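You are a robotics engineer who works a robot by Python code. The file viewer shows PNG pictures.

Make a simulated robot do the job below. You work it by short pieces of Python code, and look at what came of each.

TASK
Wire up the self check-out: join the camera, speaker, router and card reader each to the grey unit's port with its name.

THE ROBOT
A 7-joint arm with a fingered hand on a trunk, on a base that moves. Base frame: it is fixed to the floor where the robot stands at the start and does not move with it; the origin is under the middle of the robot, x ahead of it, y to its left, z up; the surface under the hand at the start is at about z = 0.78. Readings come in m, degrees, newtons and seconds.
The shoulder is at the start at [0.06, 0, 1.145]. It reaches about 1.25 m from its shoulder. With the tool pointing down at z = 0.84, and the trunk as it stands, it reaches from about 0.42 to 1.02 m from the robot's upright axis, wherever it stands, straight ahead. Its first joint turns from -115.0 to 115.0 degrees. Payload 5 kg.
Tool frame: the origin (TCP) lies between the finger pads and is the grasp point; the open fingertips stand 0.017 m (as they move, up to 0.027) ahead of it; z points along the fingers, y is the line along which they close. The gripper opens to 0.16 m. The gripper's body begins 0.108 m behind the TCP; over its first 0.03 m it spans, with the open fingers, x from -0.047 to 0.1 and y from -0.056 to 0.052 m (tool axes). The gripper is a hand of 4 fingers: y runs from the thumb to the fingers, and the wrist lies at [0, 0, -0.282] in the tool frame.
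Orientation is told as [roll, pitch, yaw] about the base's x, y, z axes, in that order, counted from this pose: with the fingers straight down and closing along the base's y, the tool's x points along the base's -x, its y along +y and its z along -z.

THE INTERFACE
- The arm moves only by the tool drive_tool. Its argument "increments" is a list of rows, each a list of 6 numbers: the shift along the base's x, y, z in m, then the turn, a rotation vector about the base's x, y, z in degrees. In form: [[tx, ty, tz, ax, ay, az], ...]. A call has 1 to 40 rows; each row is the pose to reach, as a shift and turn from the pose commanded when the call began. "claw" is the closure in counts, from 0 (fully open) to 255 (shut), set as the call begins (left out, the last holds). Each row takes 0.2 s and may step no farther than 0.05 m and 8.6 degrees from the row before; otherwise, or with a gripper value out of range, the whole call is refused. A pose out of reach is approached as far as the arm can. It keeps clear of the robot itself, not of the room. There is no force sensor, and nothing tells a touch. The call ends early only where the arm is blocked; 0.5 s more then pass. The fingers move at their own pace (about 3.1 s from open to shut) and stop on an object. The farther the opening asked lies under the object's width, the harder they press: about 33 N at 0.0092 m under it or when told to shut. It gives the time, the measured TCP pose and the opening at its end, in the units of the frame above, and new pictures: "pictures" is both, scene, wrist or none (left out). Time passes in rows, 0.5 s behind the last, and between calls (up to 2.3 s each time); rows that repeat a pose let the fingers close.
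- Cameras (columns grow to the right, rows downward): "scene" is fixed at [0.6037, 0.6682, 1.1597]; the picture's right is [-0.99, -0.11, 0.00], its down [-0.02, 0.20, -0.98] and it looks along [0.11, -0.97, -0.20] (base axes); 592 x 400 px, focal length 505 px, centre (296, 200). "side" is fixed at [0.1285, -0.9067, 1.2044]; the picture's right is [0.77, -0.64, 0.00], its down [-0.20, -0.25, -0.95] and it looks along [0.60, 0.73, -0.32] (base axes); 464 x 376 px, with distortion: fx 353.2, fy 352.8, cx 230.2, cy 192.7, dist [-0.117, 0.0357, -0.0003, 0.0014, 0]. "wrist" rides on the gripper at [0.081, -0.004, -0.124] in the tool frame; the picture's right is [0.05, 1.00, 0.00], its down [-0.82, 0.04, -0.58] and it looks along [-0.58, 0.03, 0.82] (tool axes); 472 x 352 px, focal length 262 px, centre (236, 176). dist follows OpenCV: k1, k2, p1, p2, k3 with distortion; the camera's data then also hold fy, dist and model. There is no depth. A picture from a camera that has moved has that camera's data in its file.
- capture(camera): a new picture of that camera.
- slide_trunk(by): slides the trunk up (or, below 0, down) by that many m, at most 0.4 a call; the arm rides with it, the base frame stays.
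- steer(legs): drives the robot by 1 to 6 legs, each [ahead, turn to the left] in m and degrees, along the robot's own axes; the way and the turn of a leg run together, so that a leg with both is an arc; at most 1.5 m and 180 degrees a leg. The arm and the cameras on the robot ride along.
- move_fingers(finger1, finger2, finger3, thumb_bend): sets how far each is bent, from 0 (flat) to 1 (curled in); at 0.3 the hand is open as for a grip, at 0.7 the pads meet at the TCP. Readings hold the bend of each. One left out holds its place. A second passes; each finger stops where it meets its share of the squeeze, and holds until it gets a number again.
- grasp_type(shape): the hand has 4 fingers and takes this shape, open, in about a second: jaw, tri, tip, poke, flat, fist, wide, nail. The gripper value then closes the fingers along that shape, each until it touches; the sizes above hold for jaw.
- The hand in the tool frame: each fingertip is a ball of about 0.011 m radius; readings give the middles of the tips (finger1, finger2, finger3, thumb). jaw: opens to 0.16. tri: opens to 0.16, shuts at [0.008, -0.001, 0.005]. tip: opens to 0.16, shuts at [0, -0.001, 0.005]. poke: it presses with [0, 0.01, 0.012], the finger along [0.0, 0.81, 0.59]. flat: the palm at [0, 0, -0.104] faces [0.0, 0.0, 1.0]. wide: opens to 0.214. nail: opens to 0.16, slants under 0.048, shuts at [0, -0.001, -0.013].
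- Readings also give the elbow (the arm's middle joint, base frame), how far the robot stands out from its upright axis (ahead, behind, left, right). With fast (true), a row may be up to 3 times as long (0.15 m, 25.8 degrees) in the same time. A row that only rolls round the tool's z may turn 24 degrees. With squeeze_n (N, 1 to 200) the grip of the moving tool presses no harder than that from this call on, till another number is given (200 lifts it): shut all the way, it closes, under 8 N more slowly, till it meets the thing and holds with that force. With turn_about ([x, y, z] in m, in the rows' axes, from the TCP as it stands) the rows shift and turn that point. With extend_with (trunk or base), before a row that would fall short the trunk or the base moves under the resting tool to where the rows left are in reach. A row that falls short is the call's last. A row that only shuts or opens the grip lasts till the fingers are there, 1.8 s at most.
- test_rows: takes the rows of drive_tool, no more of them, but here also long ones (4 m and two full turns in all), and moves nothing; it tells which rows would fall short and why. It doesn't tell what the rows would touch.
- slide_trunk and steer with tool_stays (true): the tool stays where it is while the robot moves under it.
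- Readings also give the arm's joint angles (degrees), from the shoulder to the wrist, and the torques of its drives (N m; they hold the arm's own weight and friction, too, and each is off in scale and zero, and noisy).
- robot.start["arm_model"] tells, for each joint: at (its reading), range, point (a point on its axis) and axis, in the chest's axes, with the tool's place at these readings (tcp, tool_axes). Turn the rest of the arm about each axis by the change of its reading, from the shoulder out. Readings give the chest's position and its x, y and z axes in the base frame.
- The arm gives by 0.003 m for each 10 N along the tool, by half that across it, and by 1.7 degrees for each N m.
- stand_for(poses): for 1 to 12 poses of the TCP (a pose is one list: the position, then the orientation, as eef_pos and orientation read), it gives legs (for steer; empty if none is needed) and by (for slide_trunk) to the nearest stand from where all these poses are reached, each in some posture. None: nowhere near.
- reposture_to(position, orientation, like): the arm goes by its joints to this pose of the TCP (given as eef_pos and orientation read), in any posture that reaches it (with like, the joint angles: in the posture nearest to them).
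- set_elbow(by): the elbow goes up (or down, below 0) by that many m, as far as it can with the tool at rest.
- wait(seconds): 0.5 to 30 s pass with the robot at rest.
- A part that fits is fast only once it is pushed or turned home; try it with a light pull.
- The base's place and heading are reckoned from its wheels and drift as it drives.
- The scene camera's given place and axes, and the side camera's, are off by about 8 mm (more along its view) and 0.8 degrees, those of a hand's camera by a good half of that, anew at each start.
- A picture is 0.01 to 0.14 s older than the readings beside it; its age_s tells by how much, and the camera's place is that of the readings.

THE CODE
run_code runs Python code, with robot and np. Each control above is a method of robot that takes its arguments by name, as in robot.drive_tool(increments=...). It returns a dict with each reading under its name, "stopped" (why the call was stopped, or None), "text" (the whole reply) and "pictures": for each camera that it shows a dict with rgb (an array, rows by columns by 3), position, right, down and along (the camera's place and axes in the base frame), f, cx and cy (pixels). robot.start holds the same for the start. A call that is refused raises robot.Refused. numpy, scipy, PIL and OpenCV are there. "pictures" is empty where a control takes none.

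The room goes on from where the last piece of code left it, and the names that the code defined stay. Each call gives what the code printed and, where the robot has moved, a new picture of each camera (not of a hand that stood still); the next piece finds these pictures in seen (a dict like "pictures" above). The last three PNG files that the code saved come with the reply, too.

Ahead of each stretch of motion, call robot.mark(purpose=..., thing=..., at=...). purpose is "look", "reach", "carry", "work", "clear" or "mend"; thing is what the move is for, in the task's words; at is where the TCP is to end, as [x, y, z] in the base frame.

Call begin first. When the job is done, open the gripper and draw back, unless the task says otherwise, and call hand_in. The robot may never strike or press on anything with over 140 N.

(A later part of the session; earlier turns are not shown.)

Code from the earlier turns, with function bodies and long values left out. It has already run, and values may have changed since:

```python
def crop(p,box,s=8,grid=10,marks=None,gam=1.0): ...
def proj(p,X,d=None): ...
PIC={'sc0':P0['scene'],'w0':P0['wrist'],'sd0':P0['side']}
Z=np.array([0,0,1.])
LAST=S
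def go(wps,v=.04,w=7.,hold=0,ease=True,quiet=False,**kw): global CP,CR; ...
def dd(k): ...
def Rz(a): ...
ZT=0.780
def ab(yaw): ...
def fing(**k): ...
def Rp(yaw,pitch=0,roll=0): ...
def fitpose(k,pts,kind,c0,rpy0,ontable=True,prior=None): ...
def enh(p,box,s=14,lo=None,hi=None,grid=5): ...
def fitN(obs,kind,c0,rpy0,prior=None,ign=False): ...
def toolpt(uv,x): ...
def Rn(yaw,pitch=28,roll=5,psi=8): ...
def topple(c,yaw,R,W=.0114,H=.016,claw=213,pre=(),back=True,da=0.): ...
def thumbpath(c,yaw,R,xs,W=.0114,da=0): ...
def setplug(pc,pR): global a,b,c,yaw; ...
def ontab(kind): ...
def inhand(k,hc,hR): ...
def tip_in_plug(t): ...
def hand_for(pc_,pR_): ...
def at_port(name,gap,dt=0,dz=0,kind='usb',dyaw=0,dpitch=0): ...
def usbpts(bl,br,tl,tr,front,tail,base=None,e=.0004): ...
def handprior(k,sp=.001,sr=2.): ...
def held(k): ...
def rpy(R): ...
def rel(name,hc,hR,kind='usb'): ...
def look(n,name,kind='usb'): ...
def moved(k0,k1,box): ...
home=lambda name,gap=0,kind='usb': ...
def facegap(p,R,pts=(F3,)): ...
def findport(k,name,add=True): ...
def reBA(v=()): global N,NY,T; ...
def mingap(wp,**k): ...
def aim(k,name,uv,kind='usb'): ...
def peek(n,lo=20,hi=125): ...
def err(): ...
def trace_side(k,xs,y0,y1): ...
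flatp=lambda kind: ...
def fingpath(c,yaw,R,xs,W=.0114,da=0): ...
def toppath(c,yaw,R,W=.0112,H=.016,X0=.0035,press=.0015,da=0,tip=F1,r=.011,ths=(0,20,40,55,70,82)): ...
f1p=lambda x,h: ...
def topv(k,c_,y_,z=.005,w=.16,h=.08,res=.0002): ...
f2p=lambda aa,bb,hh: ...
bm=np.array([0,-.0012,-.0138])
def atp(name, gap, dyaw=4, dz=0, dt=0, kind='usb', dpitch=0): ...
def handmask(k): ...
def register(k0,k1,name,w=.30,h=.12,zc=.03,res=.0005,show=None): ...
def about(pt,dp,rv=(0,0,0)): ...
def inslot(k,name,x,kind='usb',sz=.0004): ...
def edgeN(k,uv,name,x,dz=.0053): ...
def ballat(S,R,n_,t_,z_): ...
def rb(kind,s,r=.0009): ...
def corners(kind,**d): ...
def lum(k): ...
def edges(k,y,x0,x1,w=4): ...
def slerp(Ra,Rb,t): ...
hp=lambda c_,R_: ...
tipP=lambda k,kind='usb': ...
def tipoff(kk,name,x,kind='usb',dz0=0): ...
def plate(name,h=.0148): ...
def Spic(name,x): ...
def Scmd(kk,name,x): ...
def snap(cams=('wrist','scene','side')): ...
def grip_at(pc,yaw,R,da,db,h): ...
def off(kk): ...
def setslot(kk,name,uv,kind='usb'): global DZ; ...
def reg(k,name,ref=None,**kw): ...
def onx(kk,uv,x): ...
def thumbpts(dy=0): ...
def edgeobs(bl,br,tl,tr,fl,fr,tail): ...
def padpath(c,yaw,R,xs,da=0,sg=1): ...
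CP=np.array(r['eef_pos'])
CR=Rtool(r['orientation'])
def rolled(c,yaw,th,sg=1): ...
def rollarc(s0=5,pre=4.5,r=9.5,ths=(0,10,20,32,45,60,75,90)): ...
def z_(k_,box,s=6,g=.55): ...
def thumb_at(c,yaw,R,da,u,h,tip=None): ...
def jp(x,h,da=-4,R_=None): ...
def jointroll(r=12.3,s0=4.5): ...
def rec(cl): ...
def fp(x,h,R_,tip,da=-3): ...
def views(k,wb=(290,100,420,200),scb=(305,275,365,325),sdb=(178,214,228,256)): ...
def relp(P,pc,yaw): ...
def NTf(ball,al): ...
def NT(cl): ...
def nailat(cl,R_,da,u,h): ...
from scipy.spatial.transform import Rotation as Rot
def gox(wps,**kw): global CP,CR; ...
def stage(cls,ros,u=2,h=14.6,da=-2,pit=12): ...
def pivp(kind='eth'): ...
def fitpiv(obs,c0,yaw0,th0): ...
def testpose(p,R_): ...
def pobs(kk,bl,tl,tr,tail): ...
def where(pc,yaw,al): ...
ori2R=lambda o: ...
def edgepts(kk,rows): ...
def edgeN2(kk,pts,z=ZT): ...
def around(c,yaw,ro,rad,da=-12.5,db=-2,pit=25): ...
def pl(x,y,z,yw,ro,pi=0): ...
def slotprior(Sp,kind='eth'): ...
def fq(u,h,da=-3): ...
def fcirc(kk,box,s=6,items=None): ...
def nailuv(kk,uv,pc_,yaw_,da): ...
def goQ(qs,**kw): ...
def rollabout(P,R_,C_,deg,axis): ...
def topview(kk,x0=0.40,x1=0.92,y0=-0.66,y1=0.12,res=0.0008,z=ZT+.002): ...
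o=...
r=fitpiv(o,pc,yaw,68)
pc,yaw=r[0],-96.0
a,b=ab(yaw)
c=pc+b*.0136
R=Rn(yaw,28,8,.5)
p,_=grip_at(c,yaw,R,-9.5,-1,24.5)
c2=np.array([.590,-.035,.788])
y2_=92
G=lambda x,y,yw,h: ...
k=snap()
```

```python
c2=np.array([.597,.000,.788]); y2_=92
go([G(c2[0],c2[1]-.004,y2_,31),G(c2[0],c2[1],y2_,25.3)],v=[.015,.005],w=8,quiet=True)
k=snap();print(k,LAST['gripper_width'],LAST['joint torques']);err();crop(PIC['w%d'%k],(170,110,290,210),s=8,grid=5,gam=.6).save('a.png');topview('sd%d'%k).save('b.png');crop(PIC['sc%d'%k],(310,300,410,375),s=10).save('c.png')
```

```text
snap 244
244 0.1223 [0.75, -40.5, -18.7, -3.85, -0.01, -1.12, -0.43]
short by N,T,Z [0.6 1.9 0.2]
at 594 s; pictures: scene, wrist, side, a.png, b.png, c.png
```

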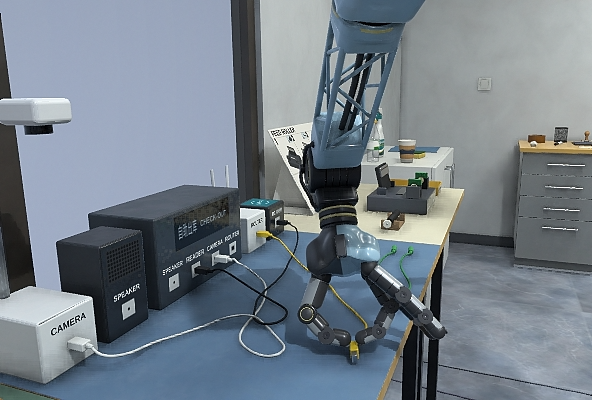

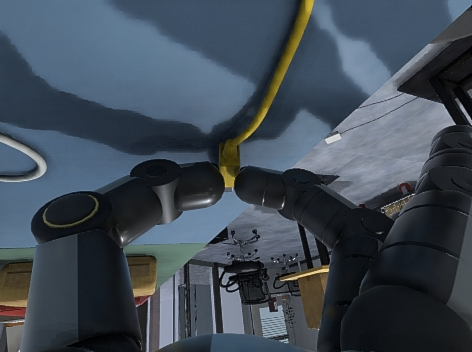

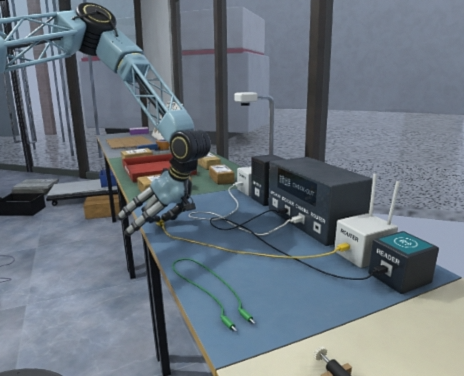

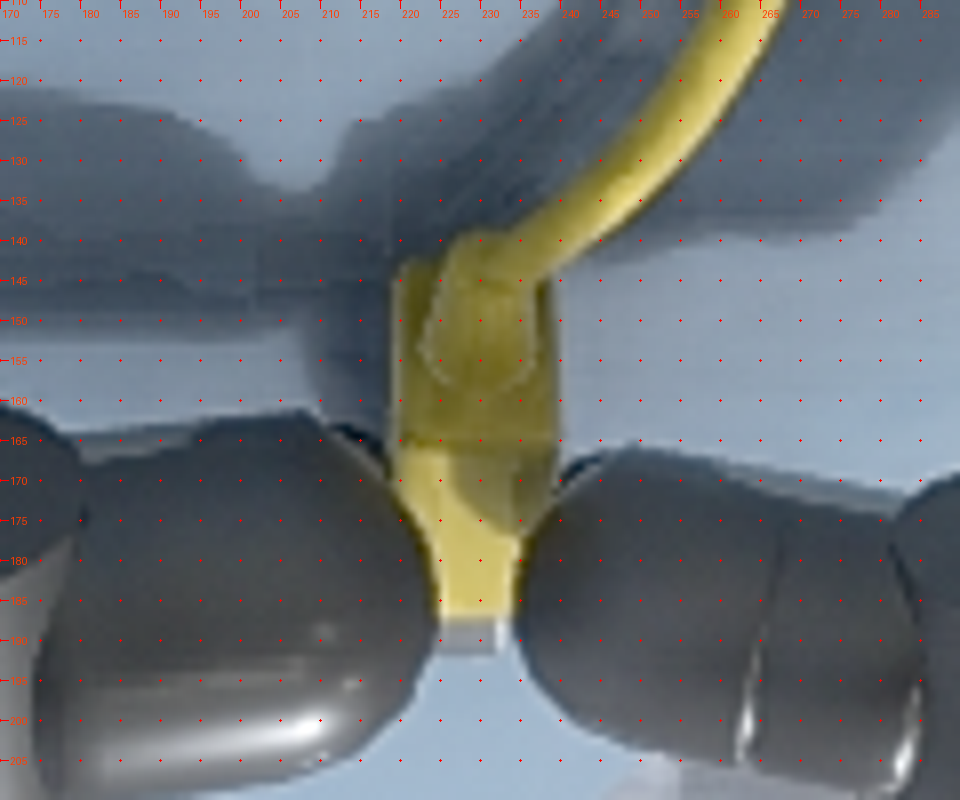

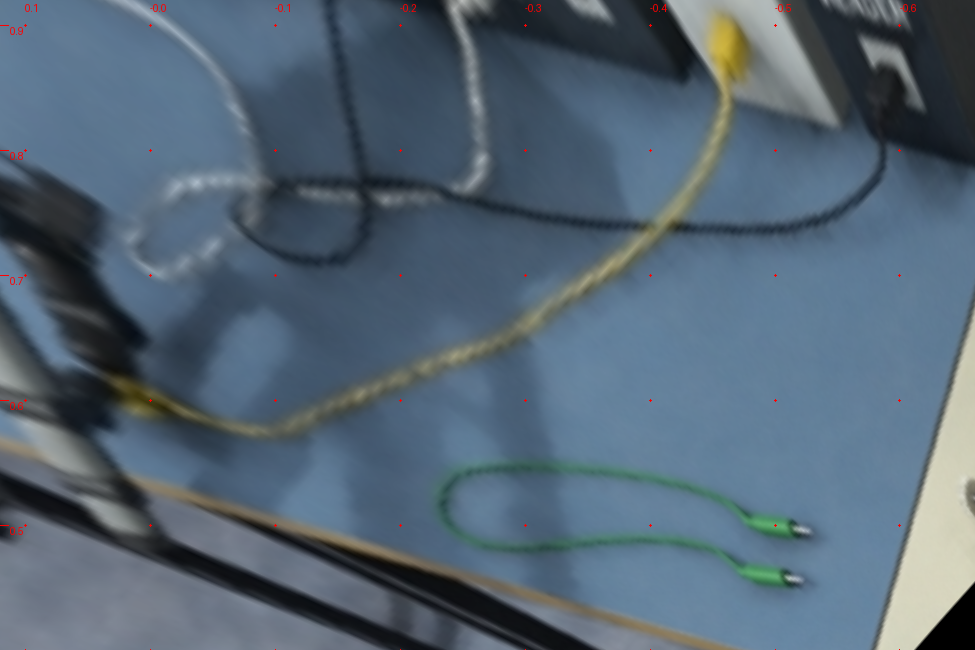

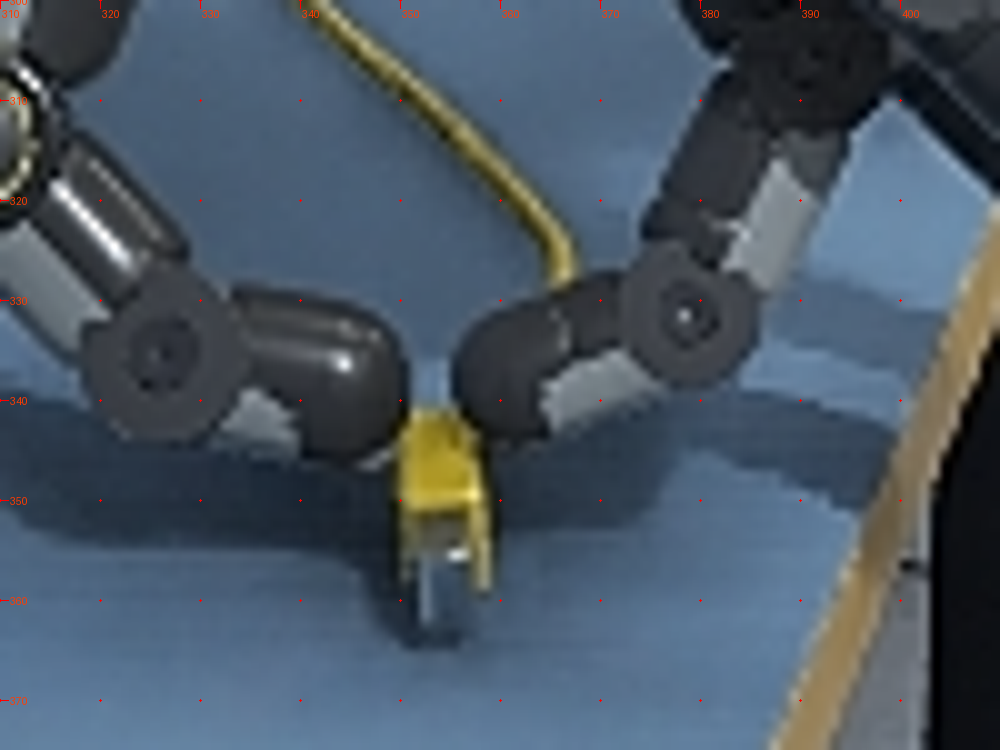

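```python
o={'w244':{('p',-0.0131,0.0076,-0.0052):(219.8,143),('p',-0.0133,-0.0078,-0.0054):(219.3,165.7),('p',-0.0133,-0.0078,0.0054):(239.3,165.7),('p',-0.0133,0.0078,0.0054):(238.7,144),('p',-0.0225,0,0):(230.7,143),('p',0.0133,-0.0078,0):(229.3,187.2)}}
yaw=92;a,b=ab(yaw)
r=fitpiv(o,c2-b*.0136,yaw,89); where(r[0],r[1],77)
for da in (-10,-8,-6):
    print(da,[nailuv('w244',uv,r[0],r[1],da) for uv in [(239.5,171),(241,168),(245,166.5),(218.5,169),(216,164.5),(211,163)]])
print(off('w244')*1000)
```

```text
yaw,back [92.5 84.5] flat centre [ 0.6058 -0.0046  0.7856] res [ 0.7 -0.2  0.5  0.1  0.   0.3  0.1 -1.5 -0.8  1.8 -0.6 -1.1]
ball [-5.6 22.3 25.3] nail [ 0.3 16.4 13.4] thumb [-5.9 -5.5 23.1] f1 [-30.4 129.6  22.5]
-10 [array([-10. ,  17.5,  18.6]), array([-10. ,  18.6,  16.7]), array([-10.,  21.,  16.]), array([-10. ,   5.9,  16.3]), array([-10. ,   4.7,  13.3]), array([-10.,   2.,  12.])]
-8 [array([-8. , 17.8, 17.5]), array([-8. , 18.9, 15.7]), array([-8. , 21.3, 14.9]), array([-8. ,  5.9, 15.2]), array([-8. ,  4.8, 12.1]), array([-8. ,  2. , 10.9])]
-6 [array([-6. , 18. , 16.5]), array([-6. , 19.1, 14.6]), array([-6. , 21.6, 13.8]), array([-6. ,  6. , 14.1]), array([-6. ,  4.8, 11. ]), array([-6. ,  2. ,  9.7])]
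[ 1.5517 -0.3061 -0.9192]
at 594 s; pictures: none, as the robot has not moved
```

```python
pc=r[0];P0=CP.copy();R0_=CR.copy()
def goB(qs,**kw): return gox([(P0+b*q[0]*1e-3+Z*q[1]*1e-3+a*q[2]*1e-3,R0_) for q in qs],**kw)
robot.mark(purpose='mend',thing='yellow router plug, tipped flat',at=[float(x) for x in P0-b*.024])
goB([(-1,-1.2,0),(-3,-2.2,-1)],claw=233)
k=snap();views(k,(170,110,290,200),(325,315,385,365),(140,195,190,237));print(k)
```

```text
594.8 None err [-2.2 -1.  -0.1] [-0.0003, 0.0147, -0.0115] [-0.0003, -0.0181, -0.0135] 0.0089
snap 245
245
at 595 s; pictures: scene, wrist, side, a.png, b.png
```

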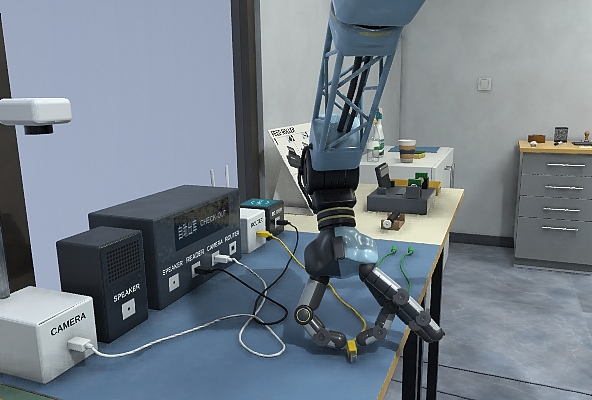

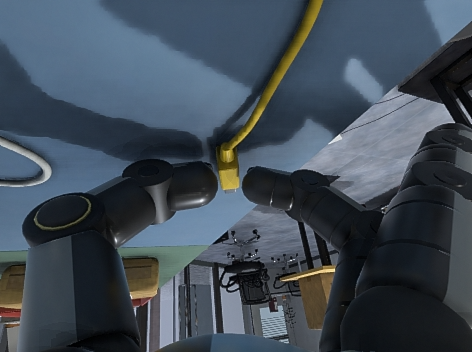

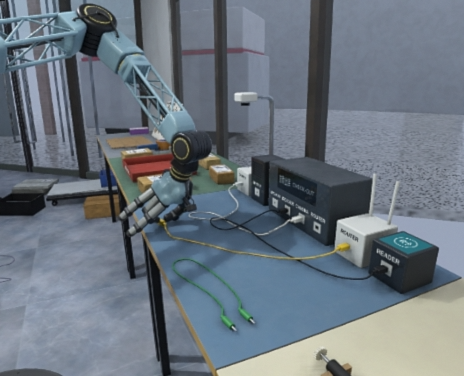

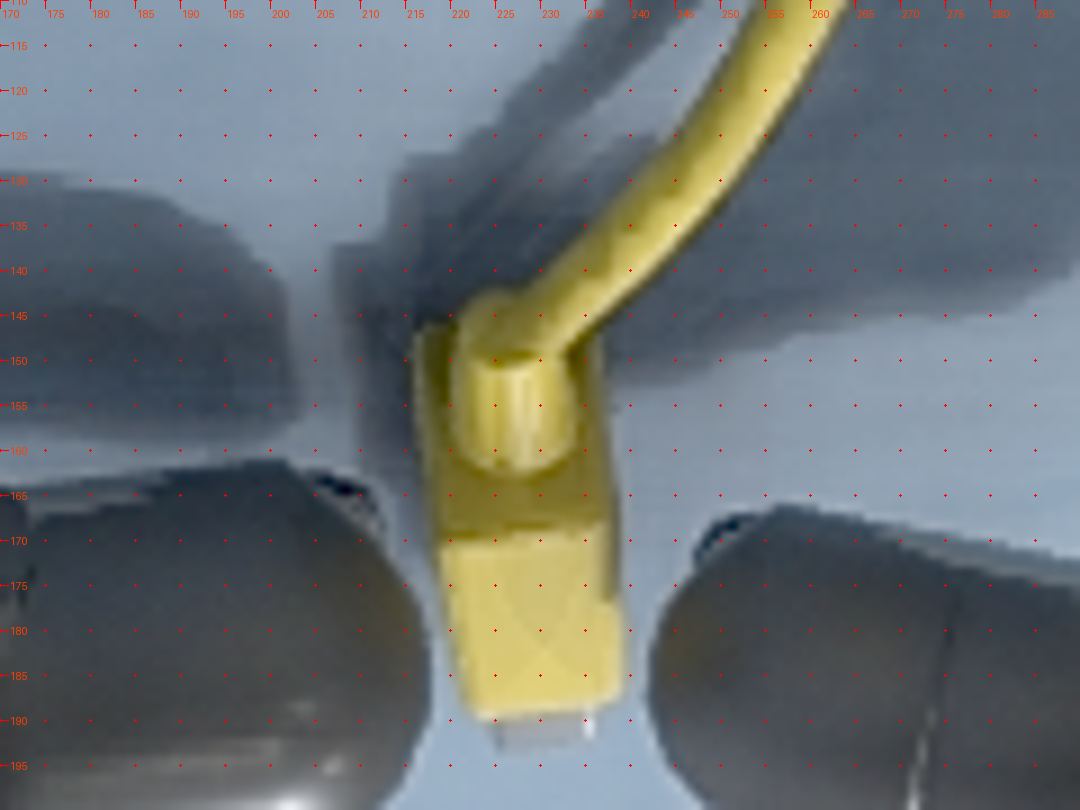

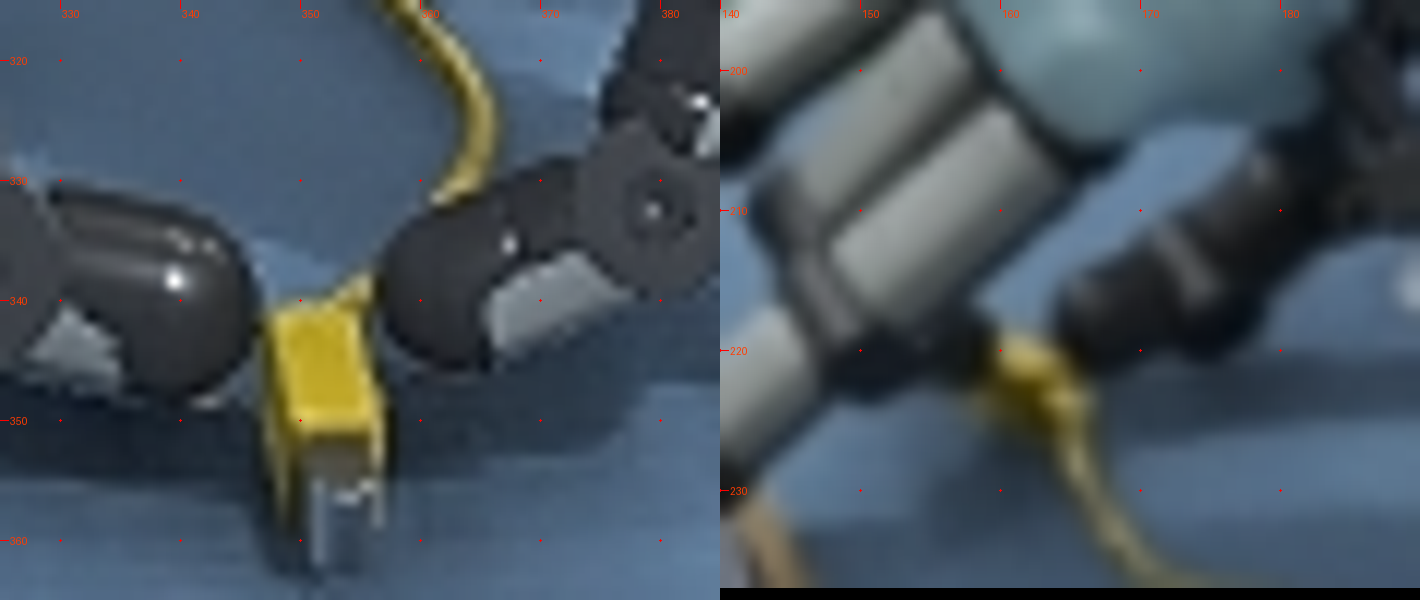

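```python
o={'w245':{('p',-0.0131,0.0076,-0.0052):(216.7,146.7),('p',-0.0133,-0.0078,-0.0054):(218.7,170),('p',-0.0133,-0.0078,0.0054):(238,168.7),('p',-0.0225,0,0):(226.3,146.3),('p',0.0131,-0.0076,-0.0052):(222.7,189.3),('p',0.0131,-0.0076,0.0052):(238.5,188)}}
r=fitpiv(o,pc,yaw,89); where(r[0],r[1],77)
for da in (-8,-6,-4):
    print(da,[nailuv('w245',uv,r[0],r[1],da) for uv in [(247,171.5),(249,168),(253,167),(212.3,168),(210,164),(205,162.5)]])
```

```text
yaw,back [96.4 89.1] flat centre [ 0.6087 -0.0075  0.7856] res [ 0.3 -0.4 -0.3 -0.   0.3 -0.7 -0.1  1.4 -0.4 -0.1  0.2 -0.5]
ball [-0.4 25.9 23.3] nail [ 5.1 19.6 11.4] thumb [-3.6 -6.7 20.6] f1 [-18.4 129.6  20.5]
-8 [array([-8. , 23.6, 16.3]), array([-8. , 25. , 14.3]), array([-8. , 27.3, 13.9]), array([-8. ,  4.4, 11.7]), array([-8. ,  3.3,  8.9]), array([-8. ,  0.5,  7.6])]
-6 [array([-6. , 23.7, 15.3]), array([-6. , 25.2, 13.2]), array([-6. , 27.5, 12.9]), array([-6. ,  4.2, 10.6]), array([-6. ,  3.1,  7.8]), array([-6. ,  0.3,  6.4])]
-4 [array([-4. , 23.9, 14.3]), array([-4. , 25.4, 12.2]), array([-4. , 27.8, 11.8]), array([-4. ,  4.1,  9.5]), array([-4. ,  2.9,  6.6]), array([-4. ,  0.1,  5.2])]
at 595 s; pictures: none, as the robot has not moved
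```

```python
yaw=96;a,b=ab(yaw); Bm=CP+CR@bm; R0_=Rn(yaw,29,8,.5); P0=Bm-R0_@bm
goB([(-4.8,0,0),(-9,2.2,0),(-13.2,3.4,0),(-16.7,3.1,0),(-20,1.9,-.5),(-23,1.0,-1)])
k=snap();views(k,(170,110,290,200),(315,315,375,365),(140,195,190,237));print(k)
```

```text
596.6 None err [-0.5 -2.  -0.1] [-0.0002, 0.018, -0.0111] [-0.0005, -0.0196, -0.0137] 0.0147
snap 246
246
at 597 s; pictures: scene, wrist, side, a.png, b.png
```

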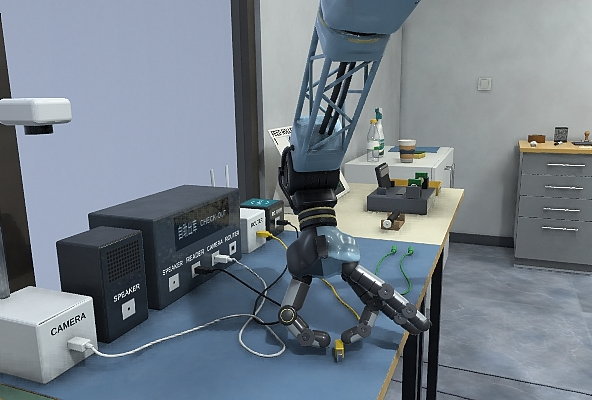

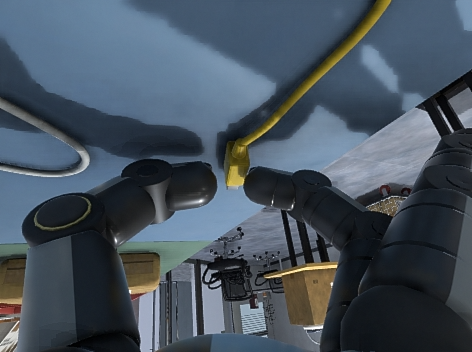

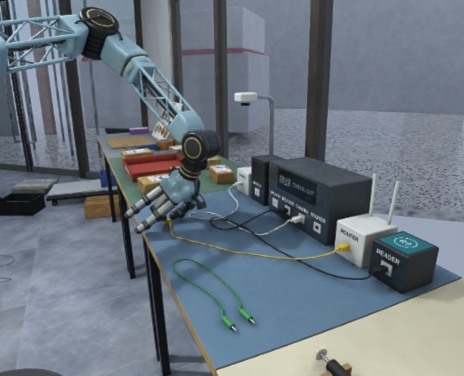

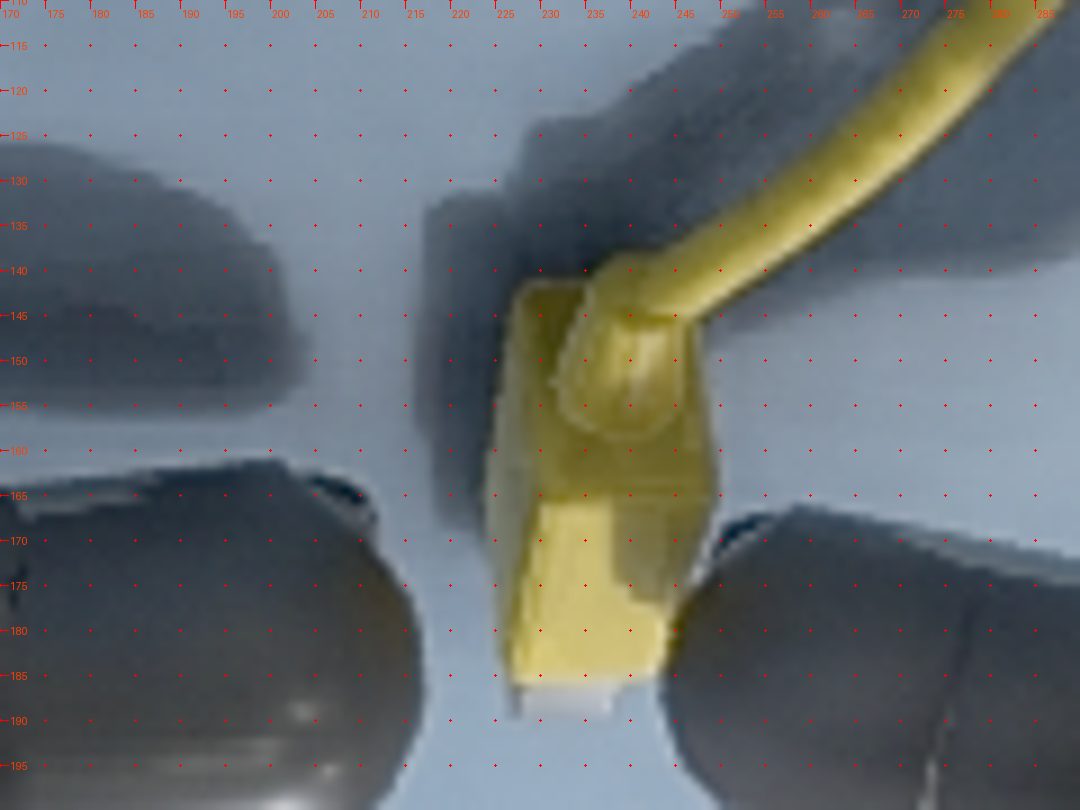

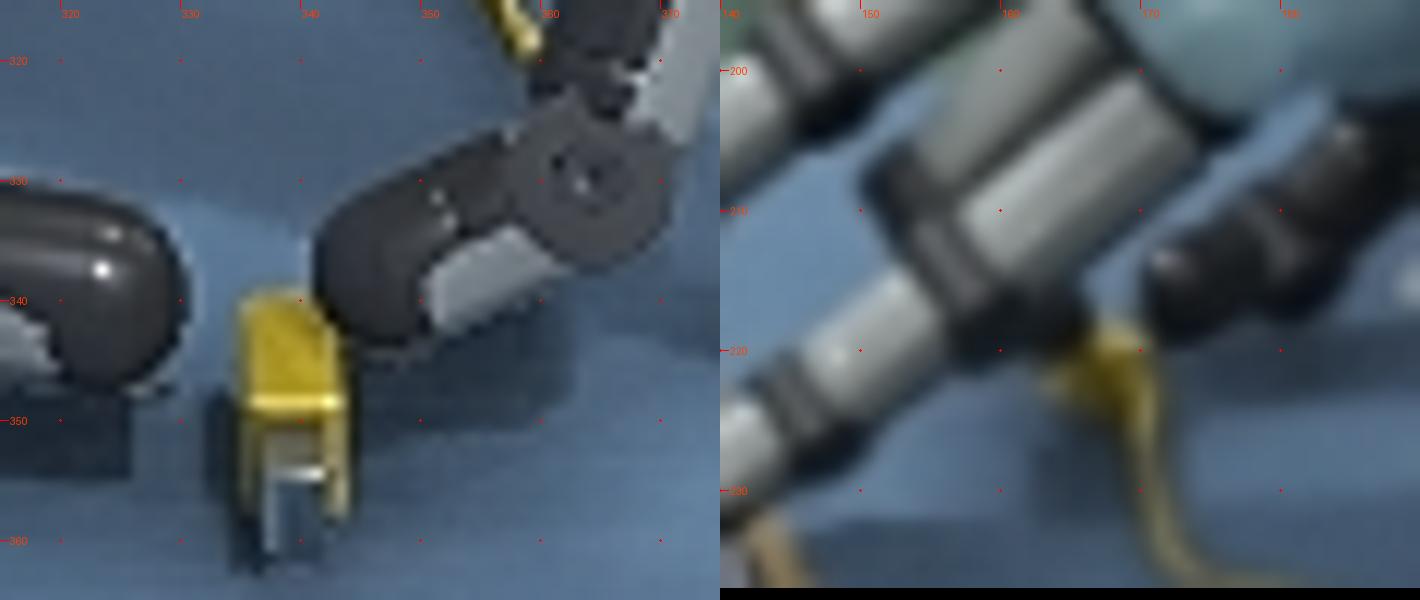

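```python
o={'w246':{('p',-0.0131,0.0076,-0.0052):(228,141.8),('p',-0.0133,-0.0078,-0.0054):(229.7,165.7),('p',-0.0133,-0.0078,0.0054):(249.5,165),('p',-0.0225,0,0):(240.7,142.3),('p',0.0131,-0.0076,-0.0052):(227,186),('p',0.0131,-0.0076,0.0052):(243.3,185.3)}}
r=fitpiv(o,pc,yaw,89); where(r[0],r[1],77)
QT=np.array([.0037,-.0033,.0114])
Bm=CP+CR@bm
yaw=round(float(r[1]),1);a,b=ab(yaw);R0_=Rn(yaw,29,8,.5)
P0=Bm+b*.0056-Z*.0016-a*.001-R0_@bm
print(yaw,(P0-CP)*1000)
```

```text
yaw,back [93.5 88.2] flat centre [ 0.6281 -0.0108  0.7856] res [ 0.1 -0.2  0.1 -0.2  0.2 -0.  -0.3  1.3 -0.1 -0.8 -0.  -0.7]
ball [ 0.6 23.7 24.4] nail [ 7.  18.2 12.6] thumb [  1.5 -13.8  21.6] f1 [-31.5 127.3  24.5]
93.5 [-5.2493 -1.1887 -1.6   ]
at 597 s; pictures: none, as the robot has not moved
```

```python
goB([(0,0,0)])
gox([(CP,CR)],claw=255,squeeze_n=5)
k=snap(('wrist',)); crop(PIC['w%d'%k],(170,110,290,200),s=6,grid=5,gam=.6).save('c.png')
Bm=np.array(LAST['eef_pos'])+CR@bm; print('ball mid h',(Bm[2]-ZT)*1000)
piv=CP+CR@bm-b*.0046; piv[2]=ZT+.0004+(CP[2]-LAST['eef_pos'][2])
P1=CP.copy();R1=CR.copy()
gox([(lambda q:(q[0]-Z*.0003*i-b*.0005*i,q[1]))(rollabout(P1,R1,piv,d,a)) for i,d in enumerate((5,11,16),1)])
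k=snap();views(k,(170,110,290,200),(305,315,365,365),(150,195,200,237));print(k,LAST['joint torques'])
```

```text
597.2 None err [-1.8 -1.  -0. ] [-0.0002, 0.018, -0.0111] [-0.0005, -0.0196, -0.0137] 0.0147
598.4 None err [-1.7 -0.9  0.3] [-0.0002, 0.0126, -0.0134] [-0.0007, -0.0157, -0.0146] 0.008
snap 247
ball mid h 22.785282241004957
599.5 None err [-0.6 -1.1  1. ] [-0.001, 0.0126, -0.0125] [0.0, -0.0154, -0.0159] 0.0065
snap 248
248 [1.31, -43.23, -18.15, -4.22, -0.06, -0.87, -0.37]
at 600 s; pictures: scene, wrist, side, c.png, a.png, b.png
```

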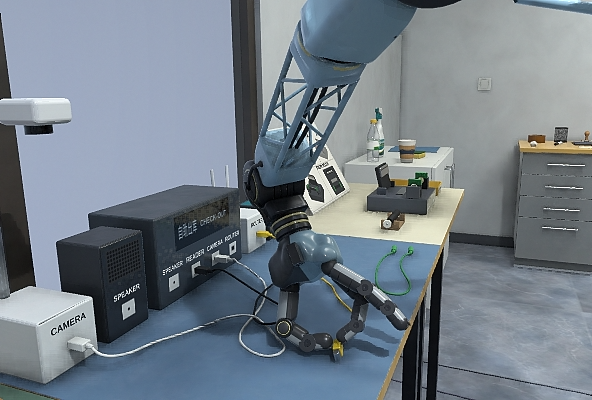

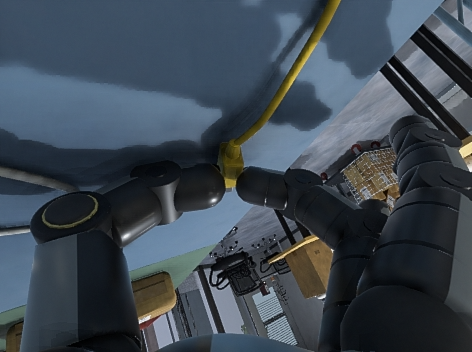

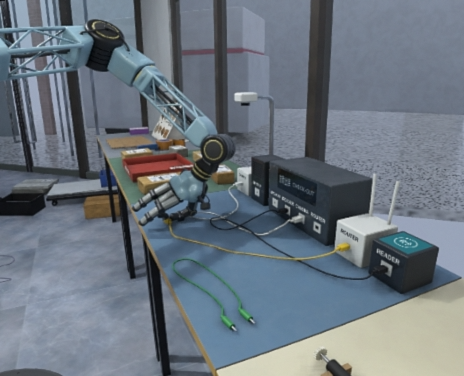

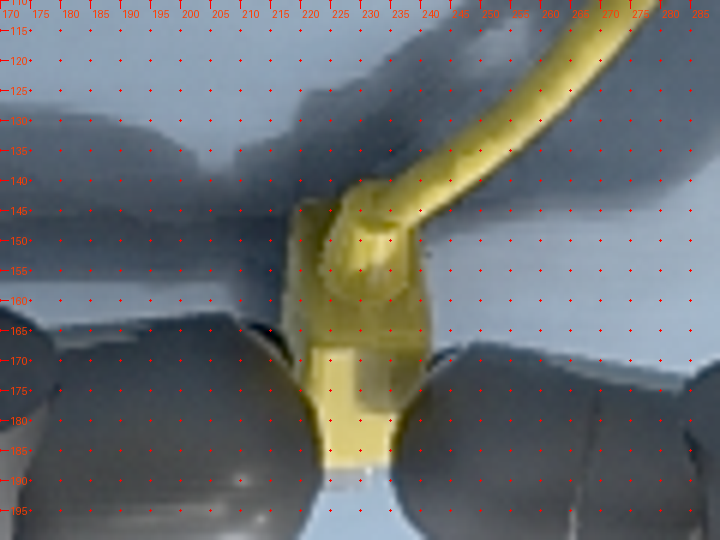

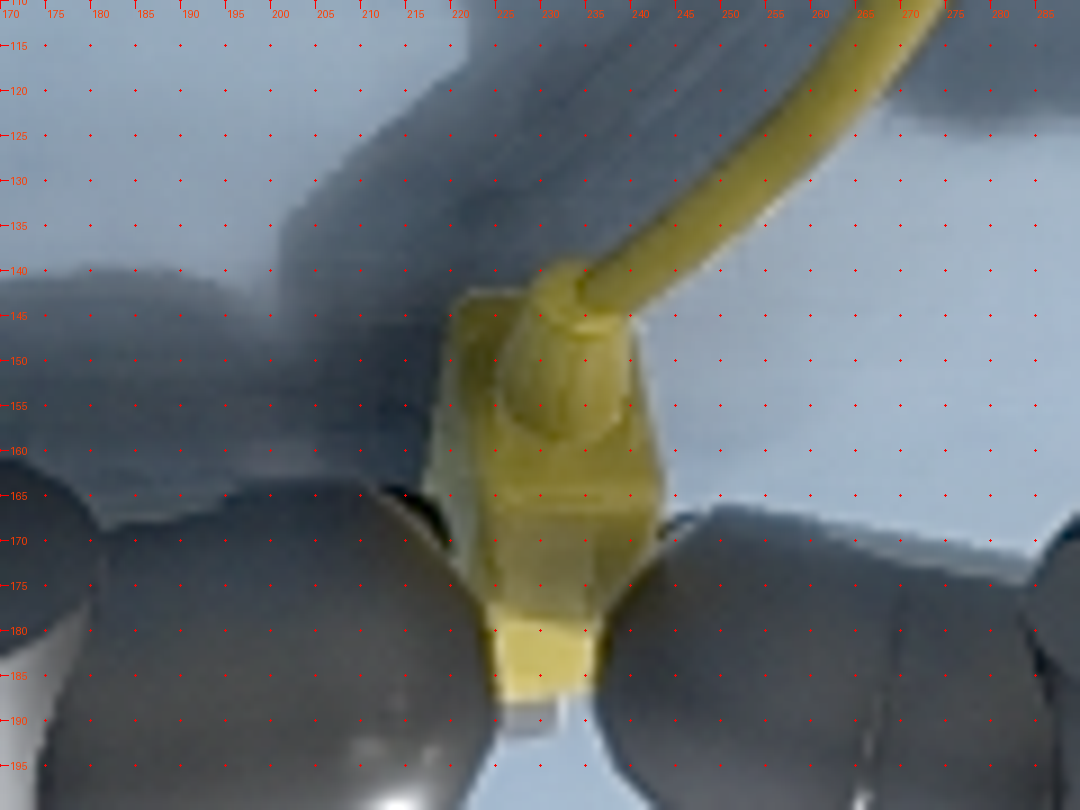

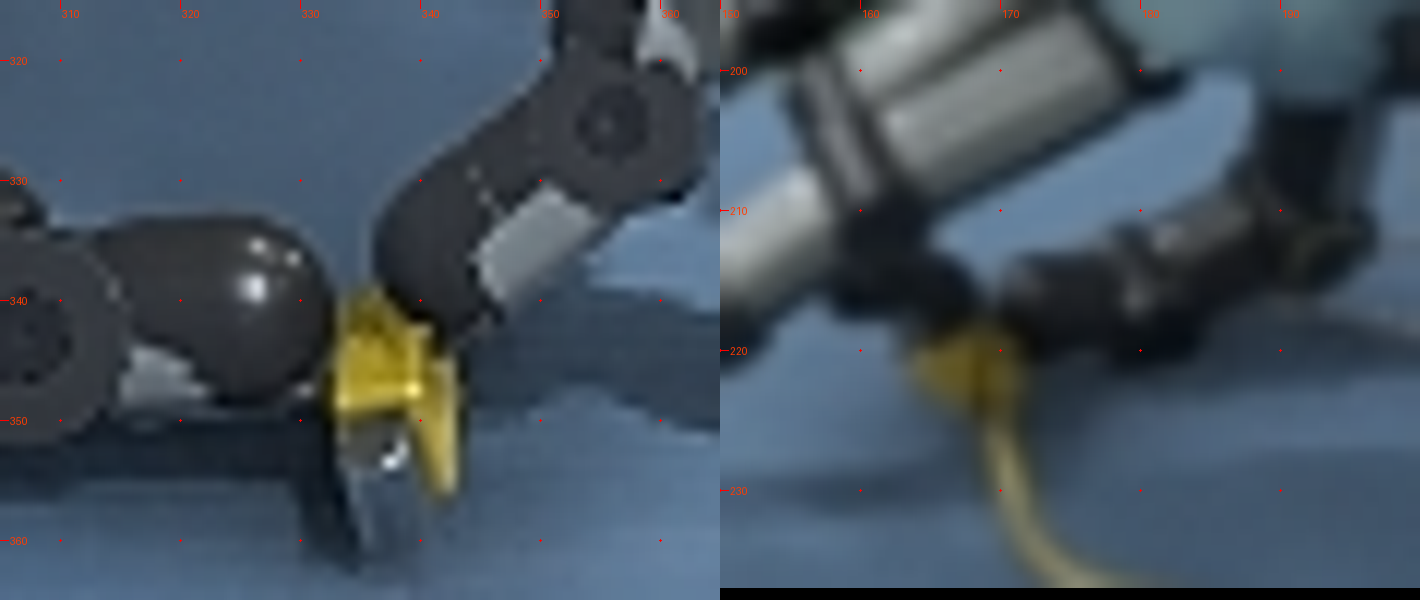

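```python
QT=np.array([.0026,-.0058,.0096])
yaw=92;a,b=ab(yaw)
QW=CP+CR@(np.array([0,.0126,-.0125])+QT)
def qpose(du,dh,ro,by,da=0,pit=29,bz=-.0118):
    R_=Rn(yaw,pit,ro,.5); return (QW+b*du*1e-3+Z*dh*1e-3+a*da*1e-3-R_@(np.array([0,by*1e-3,bz])+QT),R_)
gox([qpose(-2.4,.2,23,14.5),qpose(-4.8,.6,21,15.8),qpose(-8.2,1.3,18,16.3),qpose(-10.8,.8,13,16.3),qpose(-13.5,0,9,16.3)],claw=238)
k=snap();views(k,(170,110,290,200),(300,315,360,365),(150,195,200,237));print(k,LAST['joint torques'])
```

```text
601.0 None err [-1.7 -1.3 -0.9] [-0.0005, 0.0163, -0.012] [0.0008, -0.0168, -0.0144] 0.0102
snap 249
249 [-0.11, -43.36, -18.21, -4.38, -0.15, -1.59, -0.4]
at 601 s; pictures: scene, wrist, side, a.png, b.png
```

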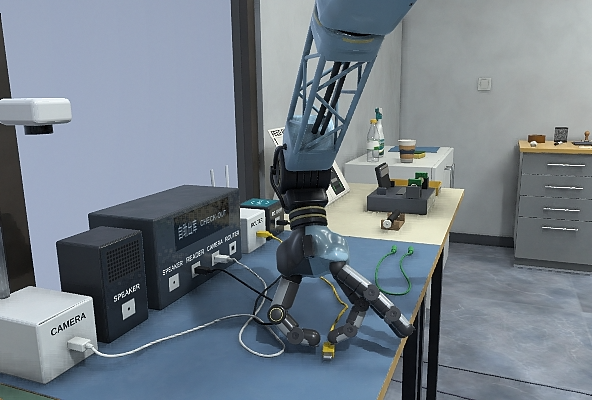

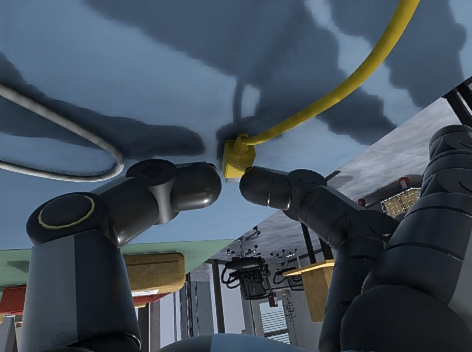

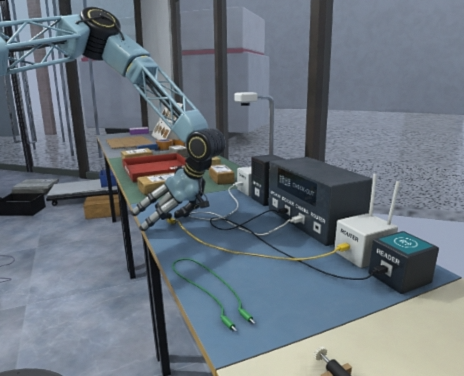

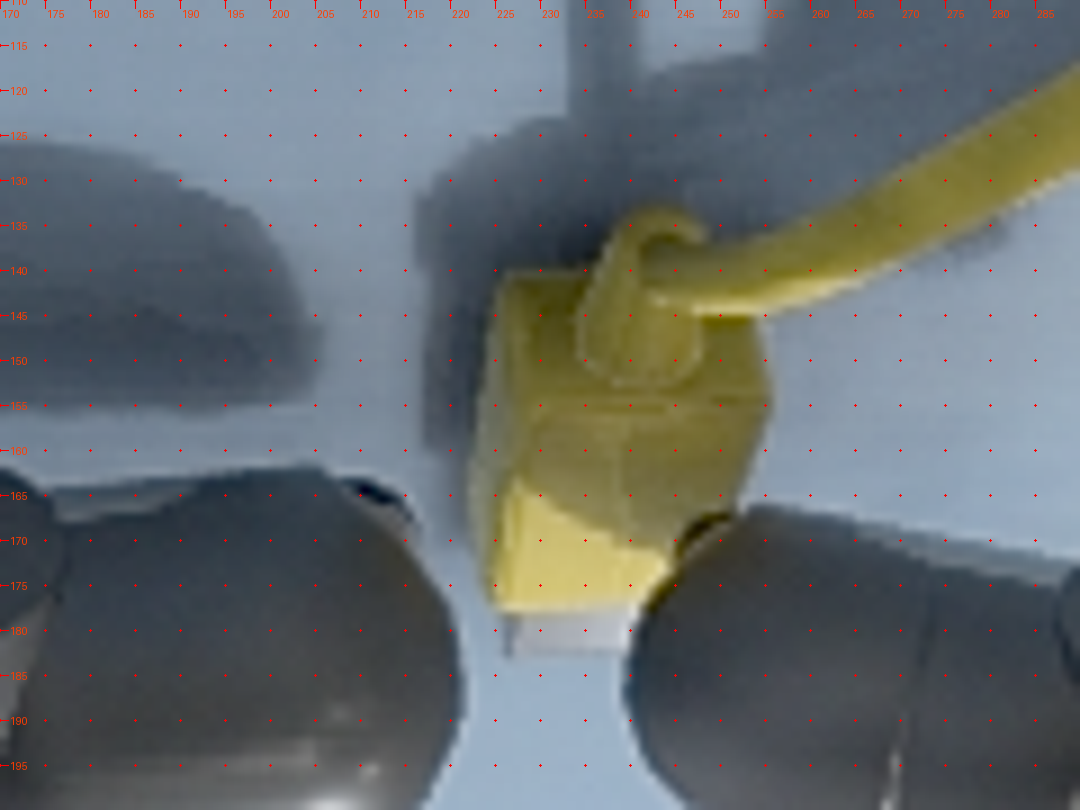

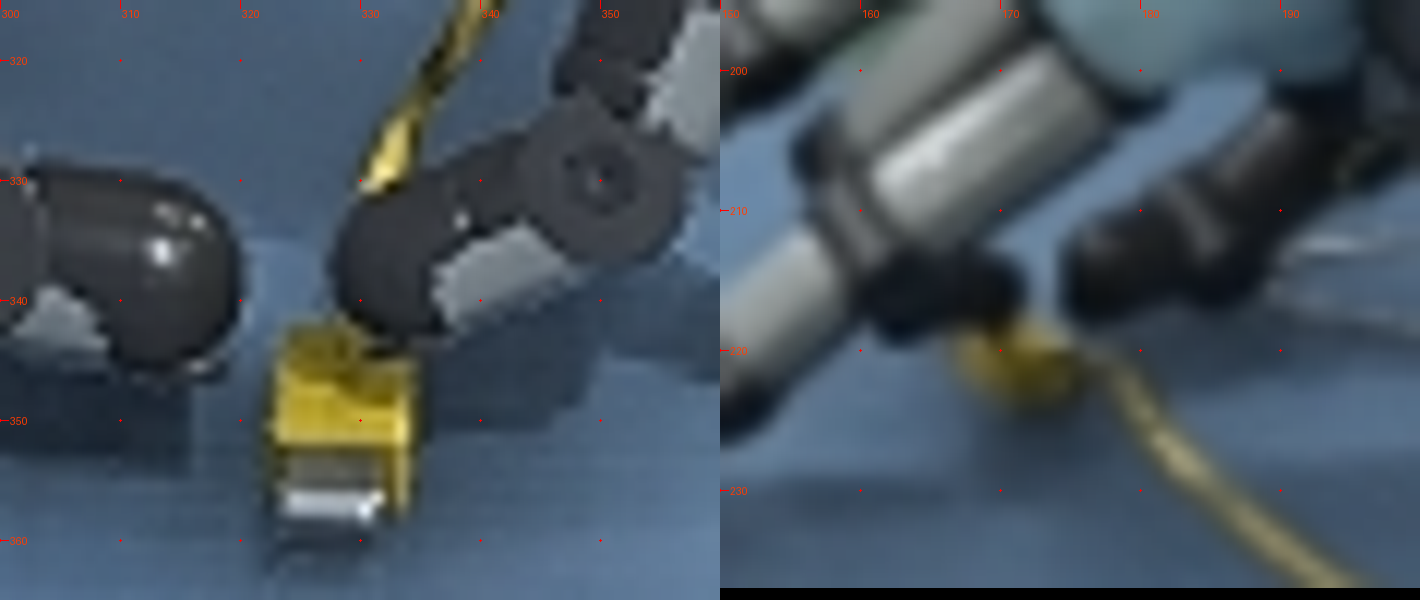

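```python
o=pobs('w249',(226.3,140.5),(228.3,155),(255.5,154.3),(244,136.5)); o['w249'][('p',0.0133,-0.0078,0.0054)]=(225,177.7)
r=fitpiv(o,pc,yaw,1); where(r[0],r[1],77); print(off('w249')*1000)
from scipy.optimize import least_squares
# the same with the height left free, and the scene picture's front corners
def fit2(obsw,obss):
    def f(x):
        R_=Rz(x[3]); e=[]
        for kk,o in (obsw,obss):
            for key,uv in o.items(): e+=list(np.ravel(proj(PIC[kk],x[:3]+R_@np.array(key[1:]),dd(kk)))[:2]-np.array(uv))
        return e
    s=least_squares(f,[*r[0],r[1]],x_scale=[.001]*3+[1]); print(s.x.round(4),np.round(s.fun,1)); return s.x
x=fit2(('w249',o['w249']),('sc249',{('p',.0133,-.0078,.0054):(322.7,352),('p',.0133,.0078,.0054):(333.3,352),('p',-.0133,-.0078,.0054):(323.7,342.3)}))
where(x[:3],x[3],77)
```

```text
yaw,back [89. -0.] flat centre [ 0.6302 -0.0122  0.7856] res [ 0.  -0.9 -0.   0.8  1.  -0.1 -0.6  0.4 -0.3 -0.1]
ball [ 1.5  7.7 25.3] nail [ 7.8  2.5 13.4] thumb [  1.3 -25.3  21.6] f1 [-30.  109.4  24.7]
[1.5668 1.3838 0.0008]
[ 0.6303 -0.0092  0.7841 87.1118] [-0.  -0.8 -0.1  0.5  0.   0.1 -0.6  0.8 -1.7 -0.7  1.7 -0.8  1.8 -0.1  2.5  0.1]
ball [-1.9  7.7 25.3] nail [ 4.7  2.7 13.4] thumb [ -1.  -25.3  21.6] f1 [-36.6 108.3  24.7]
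at 601 s; pictures: none, as the robot has not moved
```

```python
Bm=CP+CR@bm; a0,b0=ab(92.5); yaw=88; a,b=ab(yaw); R=Rn(yaw,32,8,.5)
B1=Bm+b0*.0045-a0*.0105
robot.mark(purpose='reach',thing='yellow router plug',at=[float(x) for x in B1-Z*.005-R@bm])
gox([(Bm+b0*.002-a0*.005+Z*.0005-slerp(CR,R,.5)@bm,slerp(CR,R,.5)),(B1-R@bm,R),(B1-Z*.002-R@bm,R)],claw=230)
k=snap();views(k,(170,110,290,200),(300,315,360,365),(150,195,200,237));print(k,LAST['joint torques'])
```

```text
602.1 None err [-2.9 -2.  -0.8] [0.0004, 0.0182, -0.0126] [-0.0005, -0.0199, -0.0145] 0.015
snap 250
250 [1.29, -43.08, -17.85, -5.0, 0.05, -1.62, -0.49]
at 602 s; pictures: scene, wrist, side, a.png, b.png
```

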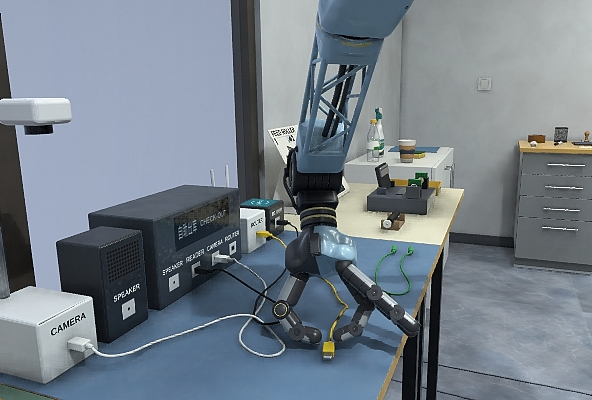

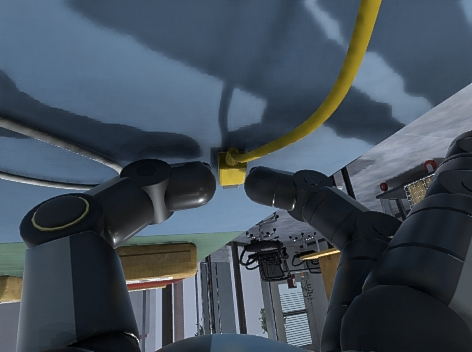

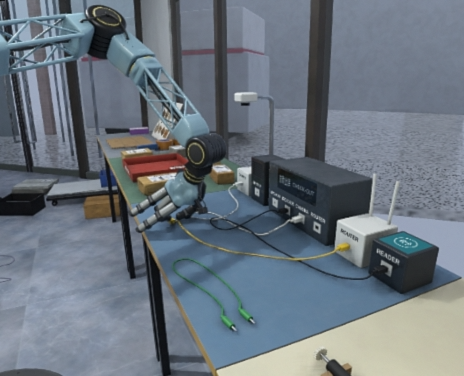

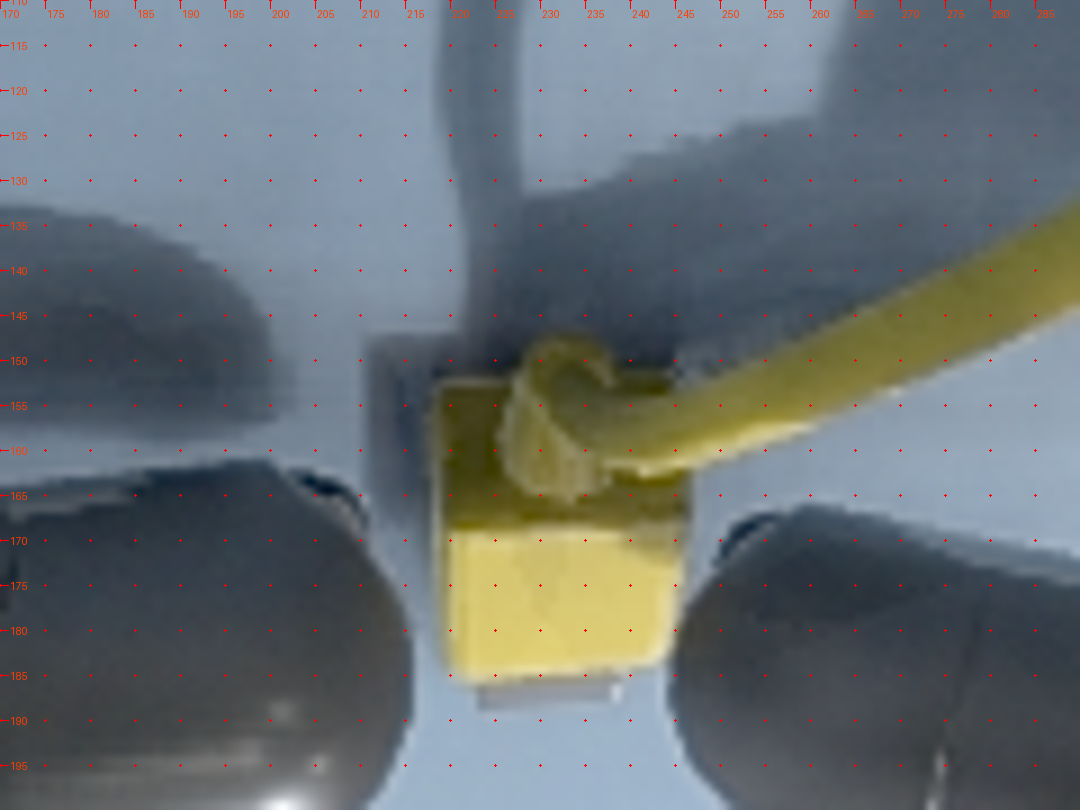

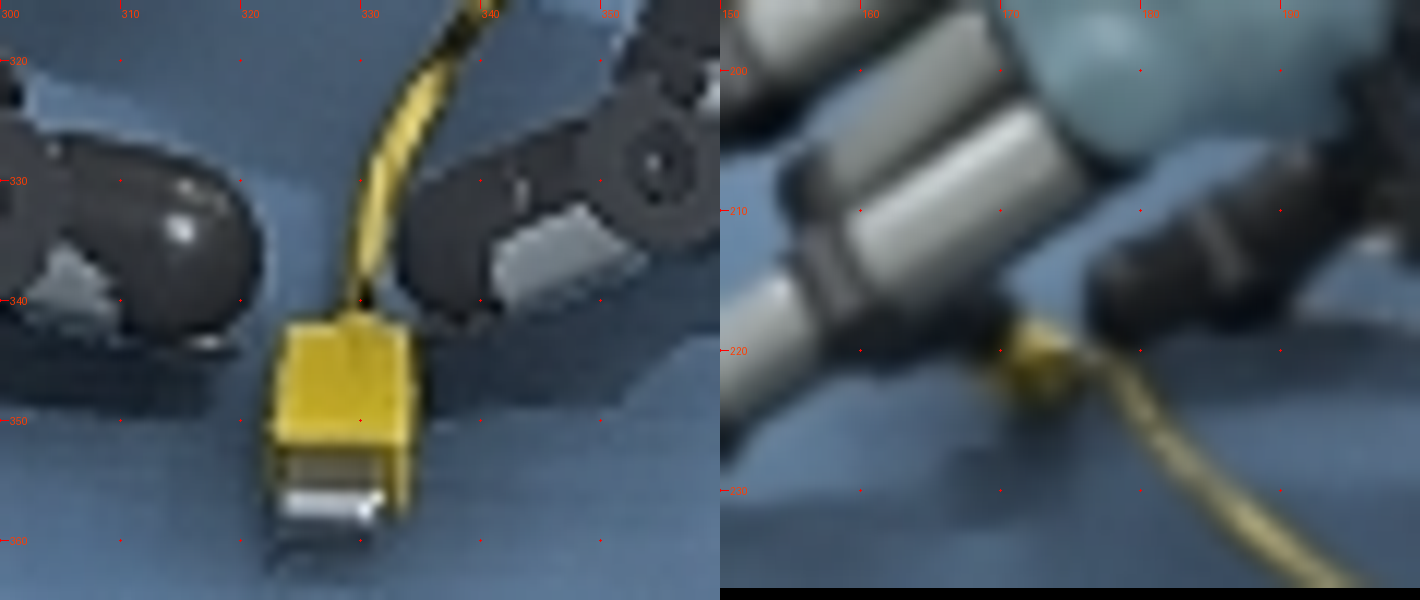

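```python
gox([(CP-Z*.003+b*.0013,CR)])
gox([(CP,CR)],claw=255,squeeze_n=28)
k=snap(('wrist',)); crop(PIC['w%d'%k],(185,135,275,205),s=8,grid=5,gam=.6).save('c.png')
robot.mark(purpose='carry',thing='yellow router plug',at=[float(x) for x in CP+Z*.02])
go([(CP+Z*.02-a*.012,CR)],v=.008,ease=False,quiet=True)
fing(finger1=0,finger3=0)
k=snap();views(k,(170,110,290,200),(300,305,360,355),(150,195,200,237));print(k,LAST['joint torques'])
```

```text
602.6 None err [-0.3 -0.4 -0.3] [0.0004, 0.0182, -0.0126] [-0.0005, -0.0199, -0.0145] 0.015
604.0 None err [-0.1 -0.6  0.2] [0.0001, 0.0157, -0.0115] [0.0002, -0.0161, -0.013] 0.0066
snap 251
606.1 0.1285 [0.02, 0.72, 0.06, 0.59] [[0.0297, 0.1239, -0.0137], [0.0001, 0.0157, -0.0115], [-0.0298, 0.1184, -0.0085], [-0.0004, -0.0168, -0.013]] [0.634, -0.027, 0.8084] [9.2, -31.9, 83.8]
snap 252
252 [0.46, -42.22, -18.84, -4.67, -0.03, -1.73, -0.46]
at 606 s; pictures: scene, wrist, side, c.png, a.png, b.png
```

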